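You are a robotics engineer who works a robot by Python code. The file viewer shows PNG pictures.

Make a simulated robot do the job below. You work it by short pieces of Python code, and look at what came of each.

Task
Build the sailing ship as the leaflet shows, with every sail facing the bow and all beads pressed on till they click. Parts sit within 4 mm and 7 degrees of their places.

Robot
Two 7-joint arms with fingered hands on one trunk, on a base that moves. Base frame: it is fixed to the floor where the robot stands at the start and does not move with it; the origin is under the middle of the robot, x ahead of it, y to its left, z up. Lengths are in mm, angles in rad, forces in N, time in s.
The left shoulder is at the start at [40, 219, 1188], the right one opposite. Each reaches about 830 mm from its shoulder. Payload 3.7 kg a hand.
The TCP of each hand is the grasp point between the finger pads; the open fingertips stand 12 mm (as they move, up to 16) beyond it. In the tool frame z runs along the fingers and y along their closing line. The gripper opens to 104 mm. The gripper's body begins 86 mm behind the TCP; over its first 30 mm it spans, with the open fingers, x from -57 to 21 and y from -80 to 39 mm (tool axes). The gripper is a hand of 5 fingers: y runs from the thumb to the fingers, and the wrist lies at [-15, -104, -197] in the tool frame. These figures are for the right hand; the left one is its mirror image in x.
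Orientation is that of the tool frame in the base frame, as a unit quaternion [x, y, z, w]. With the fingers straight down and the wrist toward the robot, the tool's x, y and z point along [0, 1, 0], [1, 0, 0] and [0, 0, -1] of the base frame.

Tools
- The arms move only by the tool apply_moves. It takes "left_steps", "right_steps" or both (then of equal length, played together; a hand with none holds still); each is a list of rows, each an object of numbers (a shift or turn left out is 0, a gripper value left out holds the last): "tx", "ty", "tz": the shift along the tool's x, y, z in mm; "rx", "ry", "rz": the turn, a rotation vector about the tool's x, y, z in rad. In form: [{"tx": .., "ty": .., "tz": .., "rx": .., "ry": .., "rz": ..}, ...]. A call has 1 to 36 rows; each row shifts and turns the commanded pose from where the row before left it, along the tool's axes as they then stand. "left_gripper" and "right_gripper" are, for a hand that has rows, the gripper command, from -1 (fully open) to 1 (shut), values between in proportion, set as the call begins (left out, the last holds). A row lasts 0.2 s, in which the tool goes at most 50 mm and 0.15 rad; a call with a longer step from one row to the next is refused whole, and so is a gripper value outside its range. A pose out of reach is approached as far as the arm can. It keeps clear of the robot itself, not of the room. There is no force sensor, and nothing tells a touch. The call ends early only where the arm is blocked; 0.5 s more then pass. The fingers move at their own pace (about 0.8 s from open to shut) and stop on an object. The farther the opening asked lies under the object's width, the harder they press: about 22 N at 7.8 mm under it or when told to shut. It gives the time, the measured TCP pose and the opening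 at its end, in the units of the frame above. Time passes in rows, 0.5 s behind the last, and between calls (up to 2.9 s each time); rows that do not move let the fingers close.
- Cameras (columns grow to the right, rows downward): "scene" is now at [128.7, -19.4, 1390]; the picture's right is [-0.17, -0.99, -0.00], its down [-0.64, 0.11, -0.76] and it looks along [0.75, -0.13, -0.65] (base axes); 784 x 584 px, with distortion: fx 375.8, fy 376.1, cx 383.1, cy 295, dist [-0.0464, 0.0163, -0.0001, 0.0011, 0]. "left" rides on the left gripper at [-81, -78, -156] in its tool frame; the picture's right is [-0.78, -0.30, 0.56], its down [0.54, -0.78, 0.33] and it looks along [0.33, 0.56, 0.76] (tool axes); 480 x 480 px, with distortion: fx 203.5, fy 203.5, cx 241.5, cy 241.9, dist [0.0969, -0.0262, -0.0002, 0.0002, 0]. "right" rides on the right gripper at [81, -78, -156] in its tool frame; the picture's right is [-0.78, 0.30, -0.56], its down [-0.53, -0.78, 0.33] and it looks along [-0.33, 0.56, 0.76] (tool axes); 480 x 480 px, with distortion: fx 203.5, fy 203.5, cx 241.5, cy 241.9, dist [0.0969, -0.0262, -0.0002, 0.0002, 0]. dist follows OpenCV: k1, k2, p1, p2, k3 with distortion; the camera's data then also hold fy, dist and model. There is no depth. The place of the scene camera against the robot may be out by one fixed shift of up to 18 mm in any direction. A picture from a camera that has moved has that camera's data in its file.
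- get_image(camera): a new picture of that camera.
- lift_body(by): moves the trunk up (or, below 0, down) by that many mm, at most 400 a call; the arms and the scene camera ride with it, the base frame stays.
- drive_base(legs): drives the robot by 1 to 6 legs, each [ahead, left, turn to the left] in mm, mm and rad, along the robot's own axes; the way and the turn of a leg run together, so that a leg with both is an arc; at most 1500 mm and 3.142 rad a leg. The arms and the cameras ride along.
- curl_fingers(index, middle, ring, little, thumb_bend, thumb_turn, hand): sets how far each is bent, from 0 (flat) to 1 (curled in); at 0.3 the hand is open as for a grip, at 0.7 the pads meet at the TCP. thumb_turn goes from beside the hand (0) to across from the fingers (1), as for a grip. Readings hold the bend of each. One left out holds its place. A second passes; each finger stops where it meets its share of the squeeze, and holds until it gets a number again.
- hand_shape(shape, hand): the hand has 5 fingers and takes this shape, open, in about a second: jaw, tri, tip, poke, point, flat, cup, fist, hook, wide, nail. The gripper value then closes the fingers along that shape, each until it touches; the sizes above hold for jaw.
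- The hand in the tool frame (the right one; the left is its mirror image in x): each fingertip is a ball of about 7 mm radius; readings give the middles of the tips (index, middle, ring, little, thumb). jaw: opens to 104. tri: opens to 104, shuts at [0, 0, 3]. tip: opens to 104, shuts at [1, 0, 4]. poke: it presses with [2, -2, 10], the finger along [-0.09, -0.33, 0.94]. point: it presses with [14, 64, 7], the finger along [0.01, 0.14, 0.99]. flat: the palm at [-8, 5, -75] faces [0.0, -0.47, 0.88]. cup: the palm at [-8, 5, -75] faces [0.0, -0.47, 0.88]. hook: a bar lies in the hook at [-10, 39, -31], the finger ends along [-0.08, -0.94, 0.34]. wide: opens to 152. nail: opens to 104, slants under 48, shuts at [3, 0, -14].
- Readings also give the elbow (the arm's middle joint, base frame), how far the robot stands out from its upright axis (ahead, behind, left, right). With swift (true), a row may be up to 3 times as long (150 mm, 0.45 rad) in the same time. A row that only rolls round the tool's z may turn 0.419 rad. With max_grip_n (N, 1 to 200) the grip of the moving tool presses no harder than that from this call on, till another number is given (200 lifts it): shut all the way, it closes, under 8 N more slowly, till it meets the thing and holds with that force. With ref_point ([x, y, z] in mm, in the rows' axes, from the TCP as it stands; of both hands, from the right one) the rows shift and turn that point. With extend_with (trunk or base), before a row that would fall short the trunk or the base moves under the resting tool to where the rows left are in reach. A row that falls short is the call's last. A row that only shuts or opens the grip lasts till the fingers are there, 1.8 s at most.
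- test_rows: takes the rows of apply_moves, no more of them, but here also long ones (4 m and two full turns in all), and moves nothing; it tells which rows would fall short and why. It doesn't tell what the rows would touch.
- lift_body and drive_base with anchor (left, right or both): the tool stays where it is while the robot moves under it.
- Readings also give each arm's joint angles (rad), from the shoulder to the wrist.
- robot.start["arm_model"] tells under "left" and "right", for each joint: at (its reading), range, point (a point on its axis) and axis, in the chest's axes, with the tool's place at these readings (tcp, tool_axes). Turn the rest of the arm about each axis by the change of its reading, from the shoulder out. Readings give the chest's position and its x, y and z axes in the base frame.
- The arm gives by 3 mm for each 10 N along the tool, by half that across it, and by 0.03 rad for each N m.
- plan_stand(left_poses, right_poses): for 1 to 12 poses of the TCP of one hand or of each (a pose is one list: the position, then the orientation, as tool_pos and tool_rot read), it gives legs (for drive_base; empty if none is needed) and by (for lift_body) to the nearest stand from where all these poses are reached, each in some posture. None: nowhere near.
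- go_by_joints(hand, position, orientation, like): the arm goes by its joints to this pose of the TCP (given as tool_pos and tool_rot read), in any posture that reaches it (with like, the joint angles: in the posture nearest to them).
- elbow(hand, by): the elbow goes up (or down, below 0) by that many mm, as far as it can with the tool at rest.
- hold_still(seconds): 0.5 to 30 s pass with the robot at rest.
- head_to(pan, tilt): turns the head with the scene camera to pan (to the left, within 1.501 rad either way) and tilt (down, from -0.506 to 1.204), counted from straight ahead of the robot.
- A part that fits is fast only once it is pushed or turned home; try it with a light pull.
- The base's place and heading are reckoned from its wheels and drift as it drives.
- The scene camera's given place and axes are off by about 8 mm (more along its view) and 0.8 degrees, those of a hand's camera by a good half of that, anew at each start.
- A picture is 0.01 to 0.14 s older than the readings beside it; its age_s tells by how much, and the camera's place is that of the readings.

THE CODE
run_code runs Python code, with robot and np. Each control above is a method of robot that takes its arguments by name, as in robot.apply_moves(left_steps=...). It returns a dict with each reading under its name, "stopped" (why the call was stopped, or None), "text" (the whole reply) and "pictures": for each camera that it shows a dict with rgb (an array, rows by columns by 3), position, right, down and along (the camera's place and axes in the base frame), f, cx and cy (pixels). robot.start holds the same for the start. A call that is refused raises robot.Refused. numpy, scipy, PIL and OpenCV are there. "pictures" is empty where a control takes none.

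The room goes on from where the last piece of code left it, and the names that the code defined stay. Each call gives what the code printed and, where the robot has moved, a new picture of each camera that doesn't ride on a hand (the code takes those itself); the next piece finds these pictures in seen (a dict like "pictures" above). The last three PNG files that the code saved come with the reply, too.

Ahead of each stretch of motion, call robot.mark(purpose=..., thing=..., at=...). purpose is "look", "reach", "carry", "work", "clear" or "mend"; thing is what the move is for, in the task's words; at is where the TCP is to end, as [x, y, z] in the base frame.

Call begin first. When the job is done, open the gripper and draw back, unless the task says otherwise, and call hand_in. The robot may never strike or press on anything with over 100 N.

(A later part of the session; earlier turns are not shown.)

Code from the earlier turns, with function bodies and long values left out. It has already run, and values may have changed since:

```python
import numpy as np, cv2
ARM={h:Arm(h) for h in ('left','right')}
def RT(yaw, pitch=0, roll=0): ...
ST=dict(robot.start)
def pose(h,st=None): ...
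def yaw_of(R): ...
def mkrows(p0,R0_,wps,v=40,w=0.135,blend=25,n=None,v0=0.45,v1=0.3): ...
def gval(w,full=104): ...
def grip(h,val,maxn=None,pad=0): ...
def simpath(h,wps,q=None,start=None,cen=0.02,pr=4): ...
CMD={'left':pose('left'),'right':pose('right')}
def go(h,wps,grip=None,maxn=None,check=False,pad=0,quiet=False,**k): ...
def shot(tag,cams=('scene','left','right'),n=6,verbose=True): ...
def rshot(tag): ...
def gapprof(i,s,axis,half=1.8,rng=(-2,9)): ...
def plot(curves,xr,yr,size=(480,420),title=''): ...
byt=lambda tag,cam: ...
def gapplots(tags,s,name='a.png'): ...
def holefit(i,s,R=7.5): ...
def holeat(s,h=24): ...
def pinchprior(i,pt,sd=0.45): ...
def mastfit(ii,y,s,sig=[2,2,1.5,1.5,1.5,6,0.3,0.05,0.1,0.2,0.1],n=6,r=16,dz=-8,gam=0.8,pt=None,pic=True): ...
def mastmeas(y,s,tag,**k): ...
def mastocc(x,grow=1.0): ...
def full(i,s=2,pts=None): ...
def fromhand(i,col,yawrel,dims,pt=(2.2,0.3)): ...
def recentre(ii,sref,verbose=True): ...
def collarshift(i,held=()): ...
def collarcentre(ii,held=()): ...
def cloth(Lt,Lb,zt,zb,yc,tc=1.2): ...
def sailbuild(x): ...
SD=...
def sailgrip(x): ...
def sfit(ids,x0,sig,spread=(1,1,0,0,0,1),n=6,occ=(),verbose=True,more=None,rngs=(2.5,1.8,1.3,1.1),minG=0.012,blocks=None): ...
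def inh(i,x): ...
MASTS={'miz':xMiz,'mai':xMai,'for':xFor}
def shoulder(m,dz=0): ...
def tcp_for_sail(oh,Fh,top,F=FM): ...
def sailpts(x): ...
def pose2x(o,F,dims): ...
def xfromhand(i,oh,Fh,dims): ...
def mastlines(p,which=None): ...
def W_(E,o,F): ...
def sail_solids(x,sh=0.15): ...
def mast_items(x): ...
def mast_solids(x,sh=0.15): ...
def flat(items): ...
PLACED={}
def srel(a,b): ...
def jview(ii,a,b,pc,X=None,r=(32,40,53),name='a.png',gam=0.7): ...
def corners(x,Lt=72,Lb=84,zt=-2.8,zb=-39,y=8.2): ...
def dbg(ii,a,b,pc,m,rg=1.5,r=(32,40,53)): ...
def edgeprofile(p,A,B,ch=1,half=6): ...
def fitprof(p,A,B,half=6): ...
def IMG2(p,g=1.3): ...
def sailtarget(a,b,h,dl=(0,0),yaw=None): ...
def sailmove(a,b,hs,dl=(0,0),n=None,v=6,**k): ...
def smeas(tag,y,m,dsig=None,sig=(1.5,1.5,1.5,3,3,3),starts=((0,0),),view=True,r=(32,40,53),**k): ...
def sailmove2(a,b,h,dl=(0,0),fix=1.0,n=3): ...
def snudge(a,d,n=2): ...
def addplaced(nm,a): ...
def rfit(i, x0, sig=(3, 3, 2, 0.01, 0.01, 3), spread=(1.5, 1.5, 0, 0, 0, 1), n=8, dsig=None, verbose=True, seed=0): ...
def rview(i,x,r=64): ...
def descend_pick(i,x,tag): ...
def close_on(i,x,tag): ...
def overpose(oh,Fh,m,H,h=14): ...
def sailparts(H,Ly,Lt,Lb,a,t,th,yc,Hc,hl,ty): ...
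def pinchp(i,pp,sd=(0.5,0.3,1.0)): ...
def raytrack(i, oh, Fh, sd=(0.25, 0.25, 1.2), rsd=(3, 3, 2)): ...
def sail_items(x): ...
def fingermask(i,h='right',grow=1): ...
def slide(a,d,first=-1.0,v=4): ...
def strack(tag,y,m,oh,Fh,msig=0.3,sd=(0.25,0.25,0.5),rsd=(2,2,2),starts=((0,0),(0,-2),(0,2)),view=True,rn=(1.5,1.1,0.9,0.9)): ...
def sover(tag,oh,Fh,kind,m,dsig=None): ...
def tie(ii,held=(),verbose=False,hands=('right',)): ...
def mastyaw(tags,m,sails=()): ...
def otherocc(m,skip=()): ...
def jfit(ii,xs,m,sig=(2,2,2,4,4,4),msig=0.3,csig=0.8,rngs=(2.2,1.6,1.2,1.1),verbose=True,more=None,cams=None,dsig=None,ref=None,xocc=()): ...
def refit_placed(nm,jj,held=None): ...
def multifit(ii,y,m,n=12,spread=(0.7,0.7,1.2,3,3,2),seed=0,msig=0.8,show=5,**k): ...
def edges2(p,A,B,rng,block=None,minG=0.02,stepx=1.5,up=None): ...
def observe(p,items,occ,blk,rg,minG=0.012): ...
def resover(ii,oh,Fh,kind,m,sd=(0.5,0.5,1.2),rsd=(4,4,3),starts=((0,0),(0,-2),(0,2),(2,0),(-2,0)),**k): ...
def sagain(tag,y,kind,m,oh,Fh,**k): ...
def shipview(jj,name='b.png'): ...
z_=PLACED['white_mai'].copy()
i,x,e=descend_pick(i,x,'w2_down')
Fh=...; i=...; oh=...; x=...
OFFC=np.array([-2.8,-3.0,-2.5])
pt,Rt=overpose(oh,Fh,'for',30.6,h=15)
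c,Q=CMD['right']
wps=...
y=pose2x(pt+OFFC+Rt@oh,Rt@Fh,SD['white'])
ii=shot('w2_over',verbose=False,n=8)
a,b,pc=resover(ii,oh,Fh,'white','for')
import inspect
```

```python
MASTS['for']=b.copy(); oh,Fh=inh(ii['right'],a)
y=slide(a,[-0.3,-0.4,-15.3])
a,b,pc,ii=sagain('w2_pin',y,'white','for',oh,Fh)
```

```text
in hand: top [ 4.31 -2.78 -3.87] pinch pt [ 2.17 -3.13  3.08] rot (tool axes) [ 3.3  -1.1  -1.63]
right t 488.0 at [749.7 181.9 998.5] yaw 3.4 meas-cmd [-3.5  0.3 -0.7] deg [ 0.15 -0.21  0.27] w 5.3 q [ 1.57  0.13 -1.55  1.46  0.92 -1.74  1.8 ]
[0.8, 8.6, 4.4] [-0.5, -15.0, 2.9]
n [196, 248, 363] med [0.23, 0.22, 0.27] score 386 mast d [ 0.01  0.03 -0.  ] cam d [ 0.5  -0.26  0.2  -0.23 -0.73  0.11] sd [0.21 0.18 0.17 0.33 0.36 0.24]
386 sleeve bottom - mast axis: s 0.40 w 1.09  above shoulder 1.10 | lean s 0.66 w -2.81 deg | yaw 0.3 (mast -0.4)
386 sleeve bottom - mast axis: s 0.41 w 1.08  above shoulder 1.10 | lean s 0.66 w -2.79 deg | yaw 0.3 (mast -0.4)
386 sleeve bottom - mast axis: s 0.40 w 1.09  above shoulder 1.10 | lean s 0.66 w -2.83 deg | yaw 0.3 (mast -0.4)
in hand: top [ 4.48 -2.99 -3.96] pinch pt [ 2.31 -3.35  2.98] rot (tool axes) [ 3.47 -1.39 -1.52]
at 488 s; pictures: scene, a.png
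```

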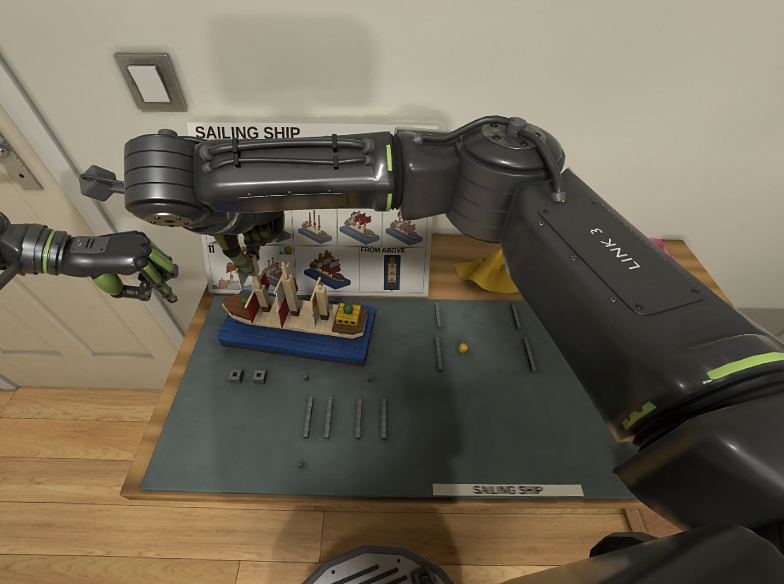

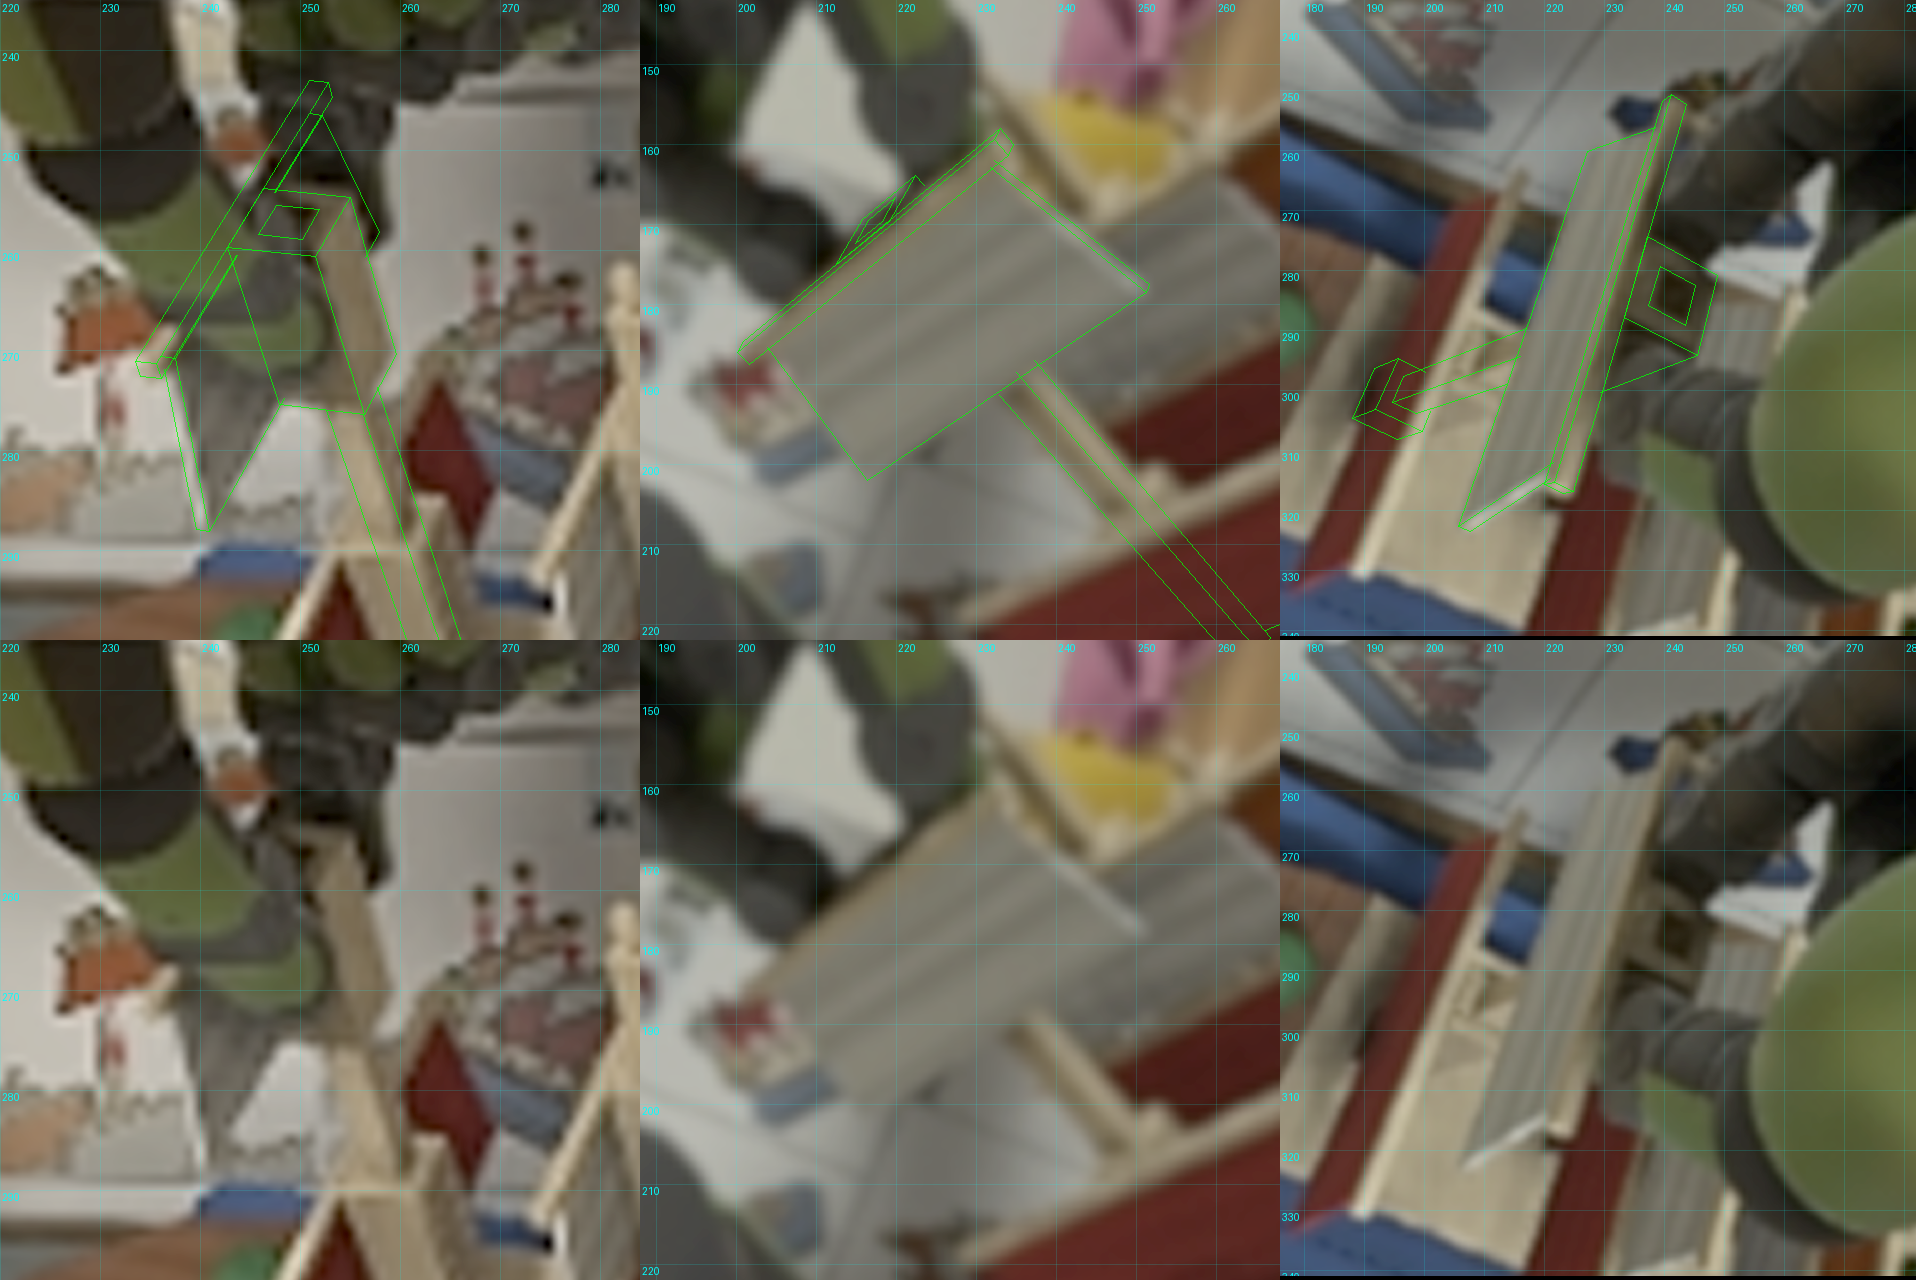

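```python
oh,Fh=inh(ii['right'],a)
y=slide(a,[-0.35,-0.7,-5.2],first=0.0,v=1.2)
a,b,pc,ii=sagain('w2_in',y,'white','for',oh,Fh,sd=(1,1,1.5),rsd=(4,4,4),msig=0.8)
```

```text
in hand: top [ 4.48 -2.99 -3.96] pinch pt [ 2.31 -3.35  2.98] rot (tool axes) [ 3.47 -1.39 -1.52]
right t 489.5 at [749.4 181.3 993.4] yaw 3.4 meas-cmd [-4.5 -0.  -0.6] deg [ 0.15 -0.21  0.27] w 5.3 q [ 1.56  0.13 -1.56  1.47  0.92 -1.74  1.8 ]
[0.8, 8.6, 4.4] [-0.5, -15.0, 2.9]
n [186, 257, 359] med [0.27, 0.19, 0.26] score 380 mast d [-0.21  0.11 -0.  ] cam d [ 0.29 -0.12  0.16 -0.15 -0.64  0.2 ] sd [0.24 0.21 0.19 0.34 0.36 0.23]
380 sleeve bottom - mast axis: s -0.34 w 1.04  above shoulder -4.00 | lean s 0.50 w -2.47 deg | yaw 0.3 (mast -0.4)
380 sleeve bottom - mast axis: s -0.34 w 1.06  above shoulder -4.00 | lean s 0.50 w -2.43 deg | yaw 0.3 (mast -0.4)
380 sleeve bottom - mast axis: s -0.34 w 1.05  above shoulder -4.00 | lean s 0.50 w -2.50 deg | yaw 0.2 (mast -0.4)
in hand: top [ 4.73 -3.23 -4.68] pinch pt [ 2.55 -3.57  2.25] rot (tool axes) [ 3.3  -1.5  -1.61]
at 490 s; pictures: scene, a.png
```

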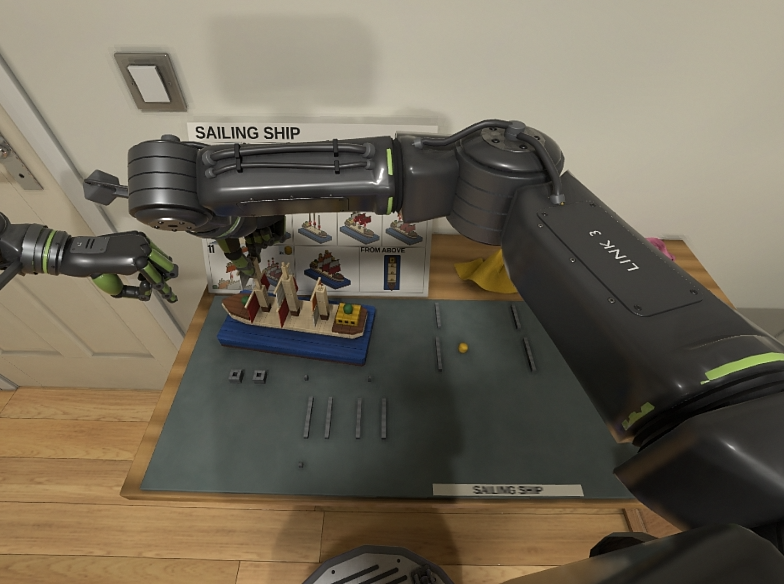

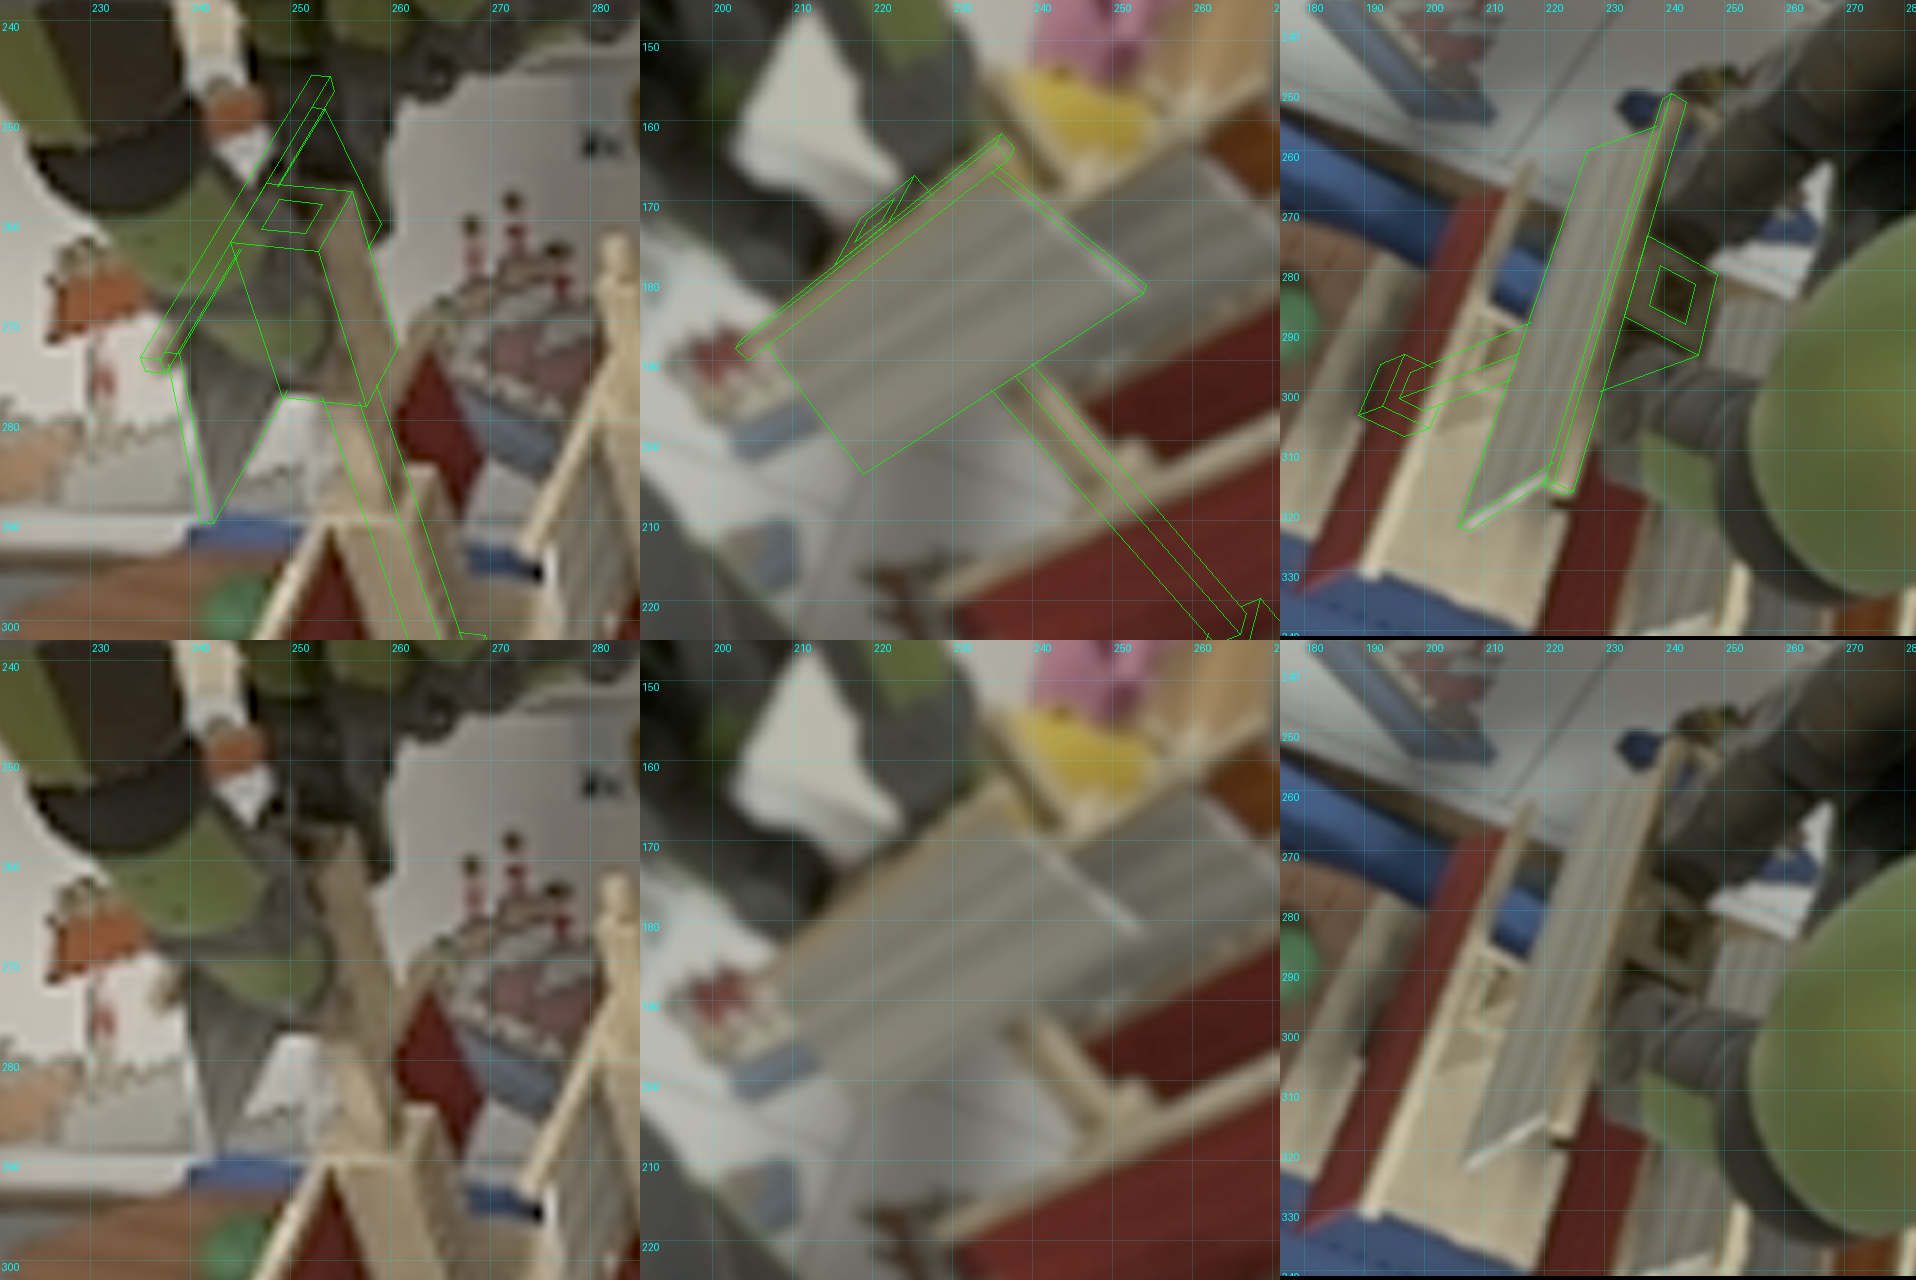

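```python
b0=MASTS['for'].copy(); b0[5]=5.2
oh,Fh=inh(ii['right'],a)
y=sailmove(a,b0,[-10,-20],dl=(0,0.4))
a,b,pc,ii=sagain('w2_dn',y,'white','for',oh,Fh,sd=(1,1,1.5),rsd=(4,4,4),msig=0.8)
```

```text
in hand: top [ 4.73 -3.23 -4.68] pinch pt [ 2.55 -3.57  2.25] rot (tool axes) [ 3.3  -1.5  -1.61]
right t 490.6 at [749.7 180.6 976.5] yaw 2.8 meas-cmd [-3.3 -0.3 -1.7] deg [ 0.03 -0.17 -0.04] w 5.3 q [ 1.53  0.13 -1.59  1.49  0.86 -1.73  1.86]
[0.8, 8.6, 4.4] [-0.5, -15.0, 2.9]
n [163, 228, 302] med [0.22, 0.2, 0.22] score 339 mast d [-0.34  0.55 -0.  ] cam d [ 0.05 -0.07  0.19 -0.37 -0.41  0.43] sd [0.27 0.22 0.21 0.4  0.46 0.24]
339 sleeve bottom - mast axis: s -0.72 w 0.71  above shoulder -20.02 | lean s -0.13 w 0.44 deg | yaw 0.2 (mast -0.4)
338 sleeve bottom - mast axis: s -0.79 w 0.61  above shoulder -20.18 | lean s 0.04 w 0.77 deg | yaw 0.3 (mast -0.4)
317 sleeve bottom - mast axis: s 0.13 w 0.93  above shoulder -17.47 | lean s 0.14 w 0.78 deg | yaw 0.2 (mast -0.4)
in hand: top [ 3.36 -2.23 -2.56] pinch pt [ 1.19 -2.6   4.38] rot (tool axes) [ 3.51 -1.35 -1.77]
at 491 s; pictures: scene, a.png
```

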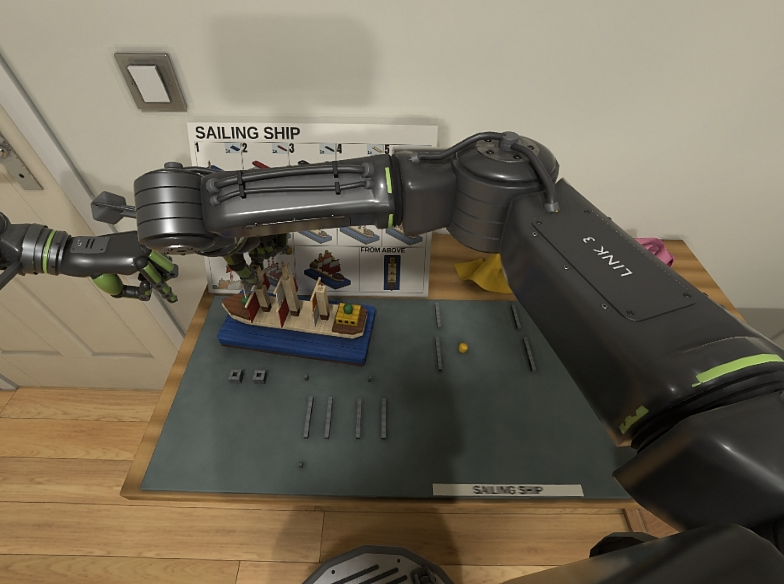

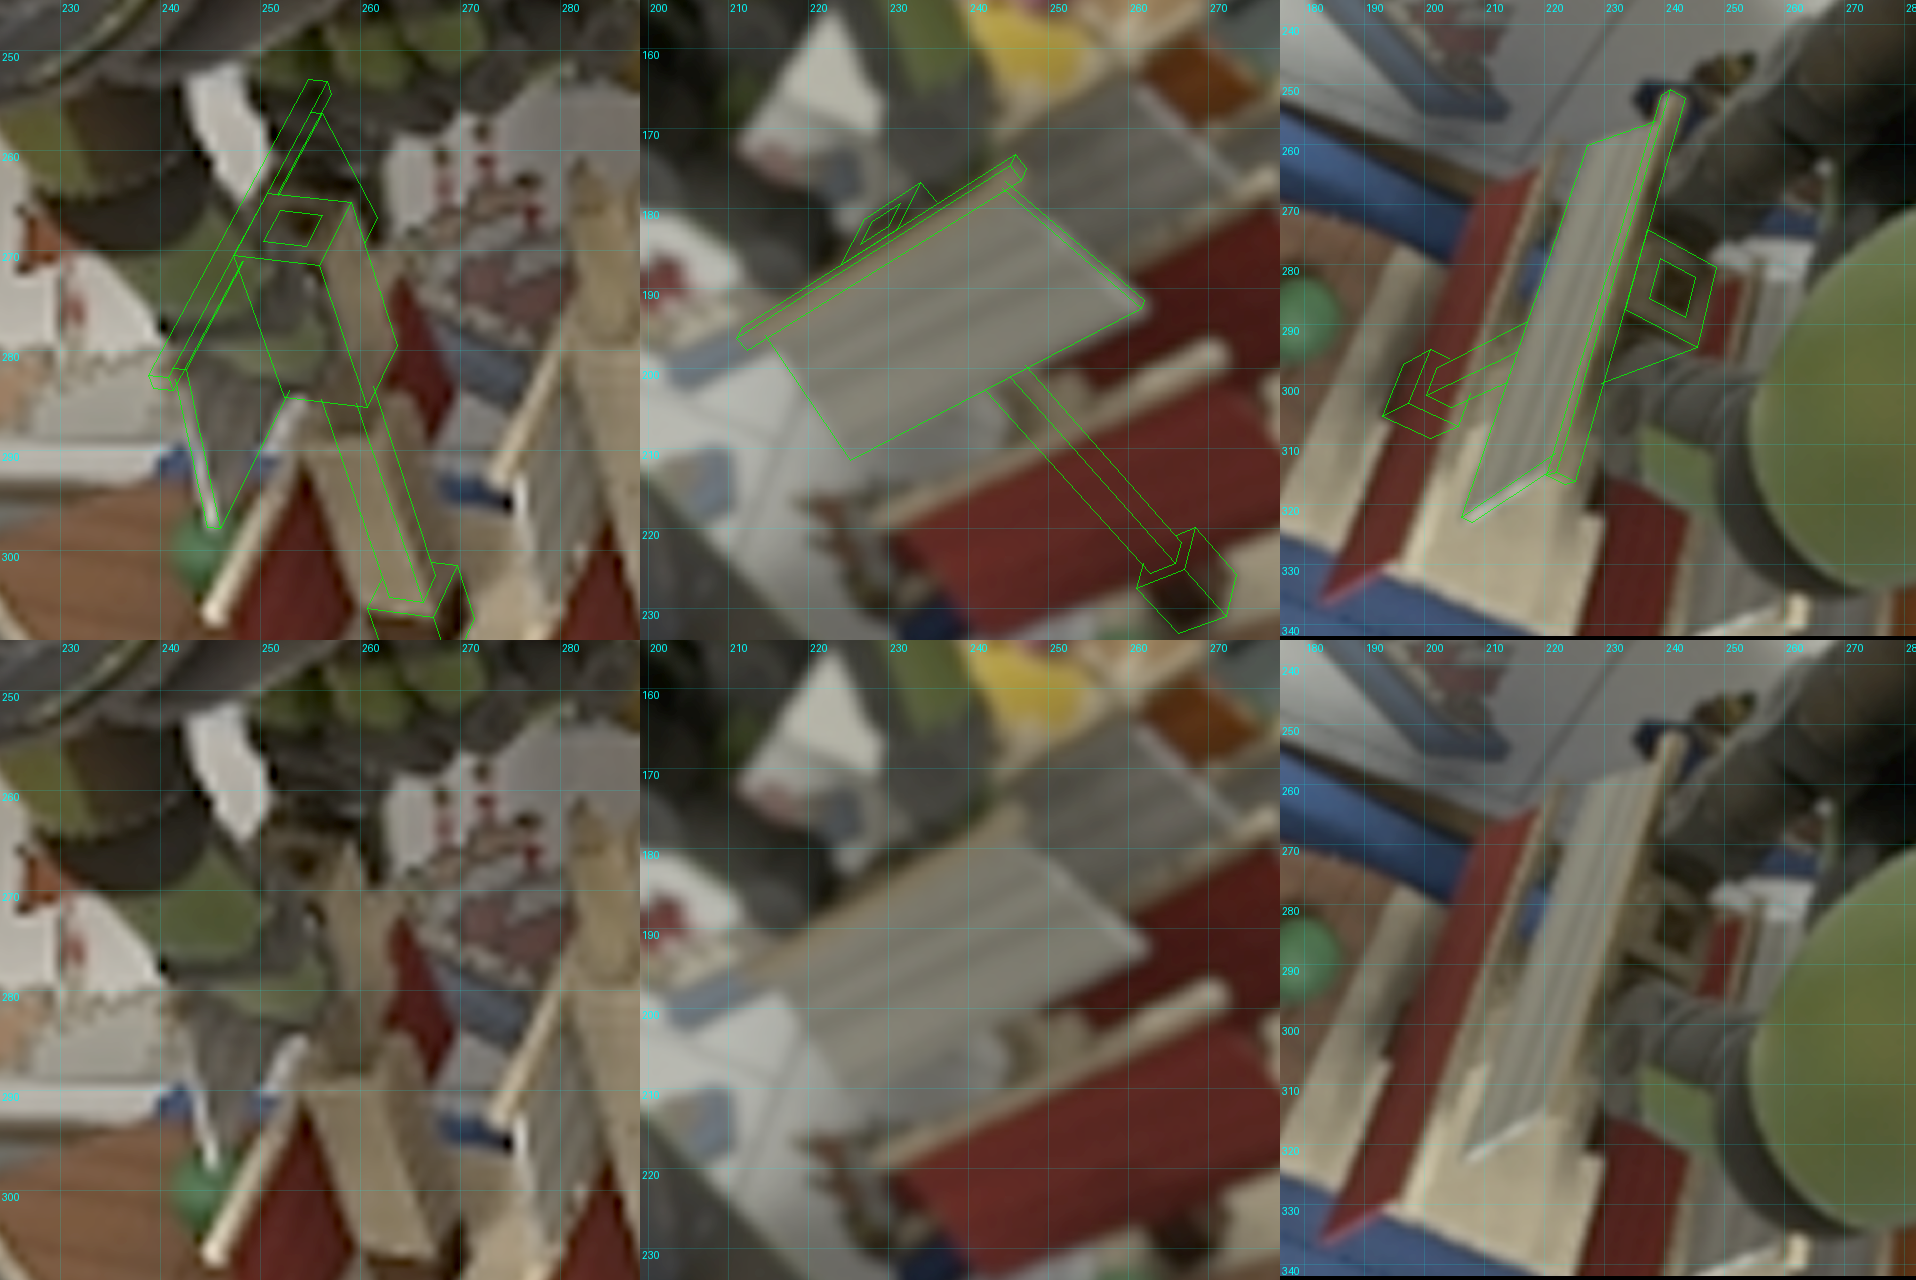

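```python
c,Q=CMD['right']
robot.mark(purpose='clear',thing='white sail',at=[float(v) for v in c+[0,0,55]])
grip('right',gval(28),pad=1)
ii=shot('w2_rel',verbose=False,n=8)
y=a.copy(); y[2]-=12
tie(ii,[sailpts(y)])
rs=[]
for dz in (-1.5,0,1.5):
    z=y.copy(); z[2]+=dz
    rs.append(jfit(ii,z,'for',verbose=False,rngs=(2.5,2.0,1.5,1.0,0.9),msig=0.8)); print(round(rs[-1][3]),end=' '); srel(*rs[-1][:2])
a,b,pc,sc=max(rs,key=lambda q:q[3]); jview(ii,a,b,pc)
```

```text
right [749.6 181.  976.4] yaw 3.0 z-axis [ 0.053  0.03  -0.998] w 28.6 q [ 1.53  0.13 -1.59  1.49  0.86 -1.73  1.86] elbow [720.1, -128.9, 1181.3]
t 492.1 stopped None chest [294.4, -119.1, 1191.1]
[[-1.0, 20.3, 3.6], [-8.3, -4.0, -50.4], [-24.8, -6.1, -56.4], [-36.0, -6.6, -62.8], [0.4, -22.4, 2.2]]
304 sleeve bottom - mast axis: s -1.33 w 0.06  above shoulder -31.43 | lean s -0.59 w 0.84 deg | yaw 1.9 (mast -0.4)
303 sleeve bottom - mast axis: s -1.32 w 0.05  above shoulder -31.35 | lean s -0.52 w 0.88 deg | yaw 1.9 (mast -0.4)
302 sleeve bottom - mast axis: s -1.21 w -0.14  above shoulder -30.90 | lean s -1.02 w 2.09 deg | yaw 1.6 (mast -0.4)
at 492 s; pictures: scene, a.png
```

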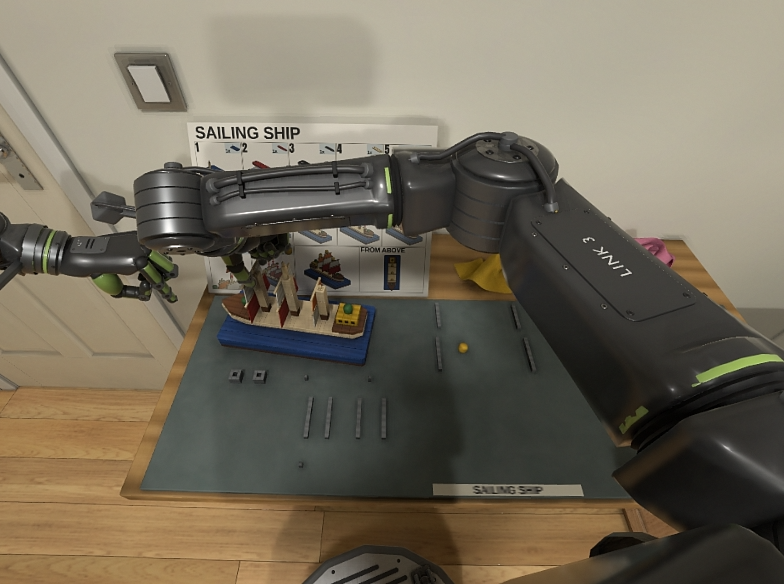

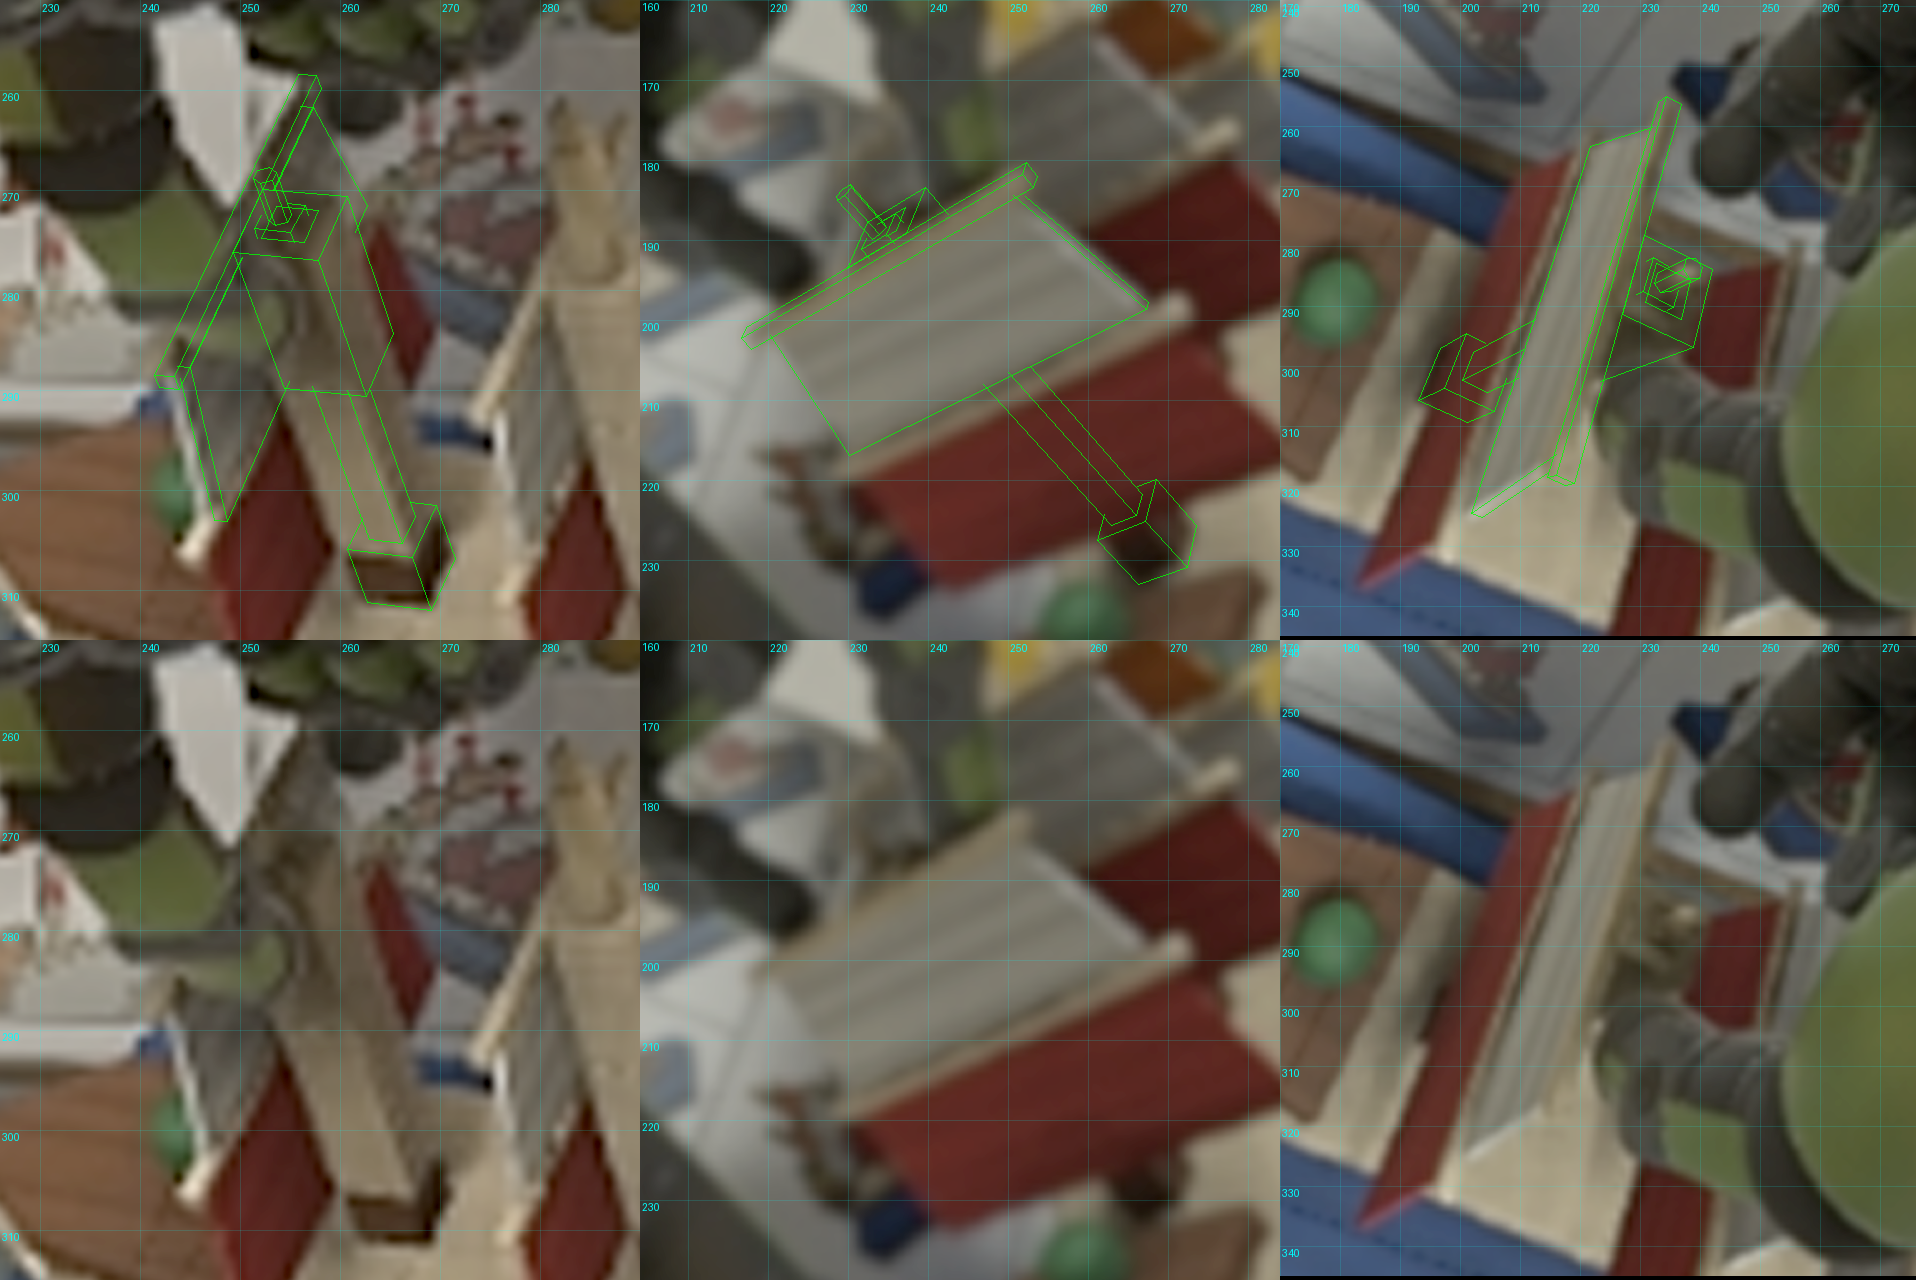

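```python
addplaced('white_for',a)
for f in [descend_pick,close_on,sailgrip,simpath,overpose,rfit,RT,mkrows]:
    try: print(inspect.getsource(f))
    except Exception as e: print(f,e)
print(SD['orange'])
```

```text
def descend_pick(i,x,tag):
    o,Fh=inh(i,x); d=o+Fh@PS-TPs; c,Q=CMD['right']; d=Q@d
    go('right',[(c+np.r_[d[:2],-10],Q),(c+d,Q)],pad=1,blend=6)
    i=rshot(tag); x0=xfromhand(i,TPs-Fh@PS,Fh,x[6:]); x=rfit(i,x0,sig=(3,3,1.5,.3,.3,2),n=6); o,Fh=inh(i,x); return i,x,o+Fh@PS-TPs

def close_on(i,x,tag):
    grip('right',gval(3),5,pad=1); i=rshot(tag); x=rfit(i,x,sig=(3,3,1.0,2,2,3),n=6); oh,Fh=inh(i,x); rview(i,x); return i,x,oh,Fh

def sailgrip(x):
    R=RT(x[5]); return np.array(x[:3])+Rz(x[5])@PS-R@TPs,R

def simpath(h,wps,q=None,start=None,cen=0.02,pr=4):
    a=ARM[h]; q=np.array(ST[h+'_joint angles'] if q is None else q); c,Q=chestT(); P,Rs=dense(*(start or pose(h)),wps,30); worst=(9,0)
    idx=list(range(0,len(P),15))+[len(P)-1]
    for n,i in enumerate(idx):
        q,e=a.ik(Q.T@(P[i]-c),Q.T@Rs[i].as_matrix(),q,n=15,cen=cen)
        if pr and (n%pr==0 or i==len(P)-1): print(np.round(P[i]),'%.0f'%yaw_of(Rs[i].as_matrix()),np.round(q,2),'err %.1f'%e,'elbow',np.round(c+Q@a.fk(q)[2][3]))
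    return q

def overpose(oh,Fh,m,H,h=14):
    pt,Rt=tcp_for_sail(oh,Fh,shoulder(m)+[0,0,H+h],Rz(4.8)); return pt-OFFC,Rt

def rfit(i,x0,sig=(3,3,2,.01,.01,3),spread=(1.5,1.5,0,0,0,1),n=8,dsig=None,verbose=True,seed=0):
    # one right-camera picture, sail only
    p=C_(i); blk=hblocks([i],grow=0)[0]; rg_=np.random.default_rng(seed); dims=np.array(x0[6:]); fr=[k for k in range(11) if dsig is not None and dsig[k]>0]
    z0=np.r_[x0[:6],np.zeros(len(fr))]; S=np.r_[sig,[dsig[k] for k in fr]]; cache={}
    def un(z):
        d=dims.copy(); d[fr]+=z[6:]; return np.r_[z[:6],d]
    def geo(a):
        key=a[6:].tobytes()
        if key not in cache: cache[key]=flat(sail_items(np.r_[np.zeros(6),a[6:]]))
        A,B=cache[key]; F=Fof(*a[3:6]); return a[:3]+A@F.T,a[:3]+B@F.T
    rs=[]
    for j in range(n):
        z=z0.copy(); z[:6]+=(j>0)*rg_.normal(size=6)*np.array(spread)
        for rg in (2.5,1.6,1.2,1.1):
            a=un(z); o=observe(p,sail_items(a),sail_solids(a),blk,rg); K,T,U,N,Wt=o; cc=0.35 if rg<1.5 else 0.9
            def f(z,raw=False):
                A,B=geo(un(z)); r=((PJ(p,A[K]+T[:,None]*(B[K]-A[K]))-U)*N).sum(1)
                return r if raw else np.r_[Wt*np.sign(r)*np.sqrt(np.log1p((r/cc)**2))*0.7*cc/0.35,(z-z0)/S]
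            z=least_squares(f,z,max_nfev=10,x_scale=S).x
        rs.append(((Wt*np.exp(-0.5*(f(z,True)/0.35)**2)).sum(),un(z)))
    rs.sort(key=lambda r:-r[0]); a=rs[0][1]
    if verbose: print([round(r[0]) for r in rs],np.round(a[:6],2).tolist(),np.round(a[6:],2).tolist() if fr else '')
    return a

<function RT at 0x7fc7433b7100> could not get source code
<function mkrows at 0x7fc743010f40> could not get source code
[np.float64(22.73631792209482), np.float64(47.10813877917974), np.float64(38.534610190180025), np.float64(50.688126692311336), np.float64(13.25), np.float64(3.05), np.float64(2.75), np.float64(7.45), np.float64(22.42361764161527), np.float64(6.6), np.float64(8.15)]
at 492 s; pictures: none, as the robot has not moved
```

```python
x0=np.r_[639.7,-397,859.5,0,0,102.5,SD['orange']]
pg,Rg=sailgrip(x0); pg=pg+[2,0.8,1]; print(pg)
c,Q=CMD['right']
wps=[(c+[0,0,62],Q),((765,60,1050),RT(10)),((775,-90,1020),RT(32)),((750,-240,980),RT(65)),(pg+[22,40,55],RT(97)),(pg+[0,0,28],Rg)]
q=simpath('right',wps,pr=2)
print(ARM['right'].lo if hasattr(ARM['right'],'lo') else vars(ARM['right']).keys())
print(ARM['right'].hi if hasattr(ARM['right'],'hi') else '')
```

```text
[ 644.97658205 -394.34689178  857.4       ]
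[750. 181. 976.] 3 [ 1.53  0.13 -1.6   1.48  0.86 -1.72  1.85] err 0.0 elbow [ 721. -126. 1180.]
[ 751.  181. 1007.] 3 [ 1.6   0.13 -1.59  1.48  0.92 -1.74  1.83] err 0.0 elbow [ 721. -126. 1200.]
[ 753.  175. 1031.] 3 [ 1.66  0.15 -1.58  1.5   0.97 -1.75  1.81] err 0.0 elbow [ 724. -133. 1219.]
[ 756.  154. 1042.] 4 [ 1.69  0.22 -1.58  1.59  1.02 -1.75  1.81] err 0.0 elbow [ 733. -154. 1230.]
[ 759.  124. 1045.] 6 [ 1.72  0.32 -1.6   1.7   1.06 -1.73  1.8 ] err 0.0 elbow [ 743. -184. 1237.]
[ 762.   94. 1047.] 8 [ 1.75  0.42 -1.61  1.81  1.09 -1.71  1.78] err 0.0 elbow [ 751. -215. 1243.]
[ 764.   64. 1048.] 10 [ 1.77  0.53 -1.63  1.91  1.11 -1.68  1.75] err 0.0 elbow [ 755. -248. 1247.]
[ 767.   35. 1045.] 14 [ 1.78  0.64 -1.65  2.02  1.11 -1.63  1.7 ] err 0.0 elbow [ 757. -285. 1247.]
[ 769.    5. 1039.] 18 [ 1.79  0.76 -1.67  2.11  1.09 -1.56  1.62] err 0.0 elbow [ 755. -323. 1243.]
[ 771.  -24. 1033.] 22 [ 1.79  0.89 -1.68  2.2   1.07 -1.49  1.52] err 0.0 elbow [ 748. -363. 1237.]
[ 773.  -54. 1027.] 27 [ 1.79  1.02 -1.69  2.26  1.06 -1.41  1.4 ] err 0.0 elbow [ 735. -403. 1229.]
[ 774.  -83. 1021.] 31 [ 1.78  1.16 -1.7   2.32  1.06 -1.33  1.26] err 0.0 elbow [ 717. -442. 1220.]
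[ 772. -110. 1015.] 36 [ 1.77  1.3  -1.71  2.36  1.08 -1.24  1.09] err 0.0 elbow [ 694. -477. 1211.]
[ 767. -136. 1008.] 42 [ 1.76  1.43 -1.72  2.38  1.13 -1.14  0.9 ] err 0.0 elbow [ 666. -509. 1202.]
[ 763. -162. 1001.] 48 [ 1.75  1.56 -1.73  2.39  1.21 -1.05  0.67] err 0.0 elbow [ 636. -535. 1194.]
[ 759. -189.  994.] 54 [ 1.74  1.68 -1.73  2.38  1.32 -0.98  0.41] err 0.0 elbow [ 605. -556. 1187.]
[ 754. -215.  987.] 59 [ 1.72  1.79 -1.74  2.36  1.45 -0.94  0.14] err 0.0 elbow [ 575. -571. 1182.]
[ 747. -239.  978.] 65 [ 1.71  1.88 -1.75  2.33  1.59 -0.92 -0.13] err 0.0 elbow [ 549. -581. 1179.]
[ 735. -261.  967.] 71 [ 1.7   1.95 -1.77  2.31  1.71 -0.93 -0.38] err 0.0 elbow [ 525. -589. 1176.]
[ 720. -282.  955.] 77 [ 1.69  2.03 -1.81  2.29  1.8  -0.95 -0.61] err 0.0 elbow [ 503. -593. 1174.]
[ 705. -302.  943.] 82 [ 1.68  2.09 -1.84  2.27  1.88 -0.99 -0.83] err 0.0 elbow [ 483. -596. 1172.]
[ 690. -323.  931.] 88 [ 1.67  2.14 -1.87  2.24  1.94 -1.04 -1.03] err 0.0 elbow [ 466. -598. 1171.]
[ 675. -344.  919.] 94 [ 1.66  2.19 -1.9   2.21  1.98 -1.1  -1.21] err 0.0 elbow [ 452. -599. 1171.]
[ 661. -365.  905.] 98 [ 1.65  2.23 -1.94  2.17  2.01 -1.15 -1.38] err 0.0 elbow [ 439. -599. 1172.]
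[ 649. -388.  890.] 102 [ 1.63  2.26 -1.98  2.12  2.02 -1.18 -1.53] err 0.0 elbow [ 427. -599. 1174.]
[ 645. -394.  885.] 102 [ 1.62  2.27 -1.99  2.11  2.03 -1.18 -1.57] err 0.0 elbow [ 424. -598. 1175.]
dict_keys(['q0', 'rng', 'P', 'A', 't', 'R', 'z'])
at 492 s; pictures: none, as the robot has not moved
```

```python
print(np.round(ARM['right'].rng,2).tolist())
rows=mkrows(*CMD['right'],wps); print(len(rows)); print(robot.test_rows(right_steps=rows[:36])['text'][:300])
robot.mark(purpose='reach',thing='orange sail',at=[float(v) for v in pg])
go('right',wps,pad=1)
i=rshot('o2_hov'); x=rfit(i,x0,sig=(5,5,2,.01,.01,3),spread=(2.5,2.5,0,0,0,1),n=12); o,Fh=inh(i,x); rview(i,x)
```

```text
[[-1.15, 2.97], [-0.4, 2.57], [-2.57, 2.57], [0.03, 2.51], [-2.86, 2.86], [-2.01, 2.01], [-3.0, 3.0]]
20
every row is in reach
right fingertips at the last pose, as now bent (base frame): [[637.0, -374.0, 879.0], [651.0, -397.0, 933.0], [667.0, -395.0, 940.0], [678.0, -394.0, 946.0], [647.0, -416.0, 880.0]]
right t 497.3 at [ 643.9 -393.2  882.9] yaw 102.5 meas-cmd [-1.1  1.1 -2.5] deg [-0.08 -0.35  0.02] w 28.7 q [ 1.52  2.26 -1.95  2.13  2.06 -1.11 -1.6 ]
[82, 82, 82, 82, 82, 69, 42, 34, 33, 33, 27, 27] [638.74, -396.49, 859.81, 0.0, -0.0, 102.56] 
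in hand: top [ 6.08 -3.28 24.41] pinch pt [ 4.13 -3.27 31.42] rot (tool axes) [-0.07  0.36 -0.05]
at 497 s; pictures: scene, a.png
```

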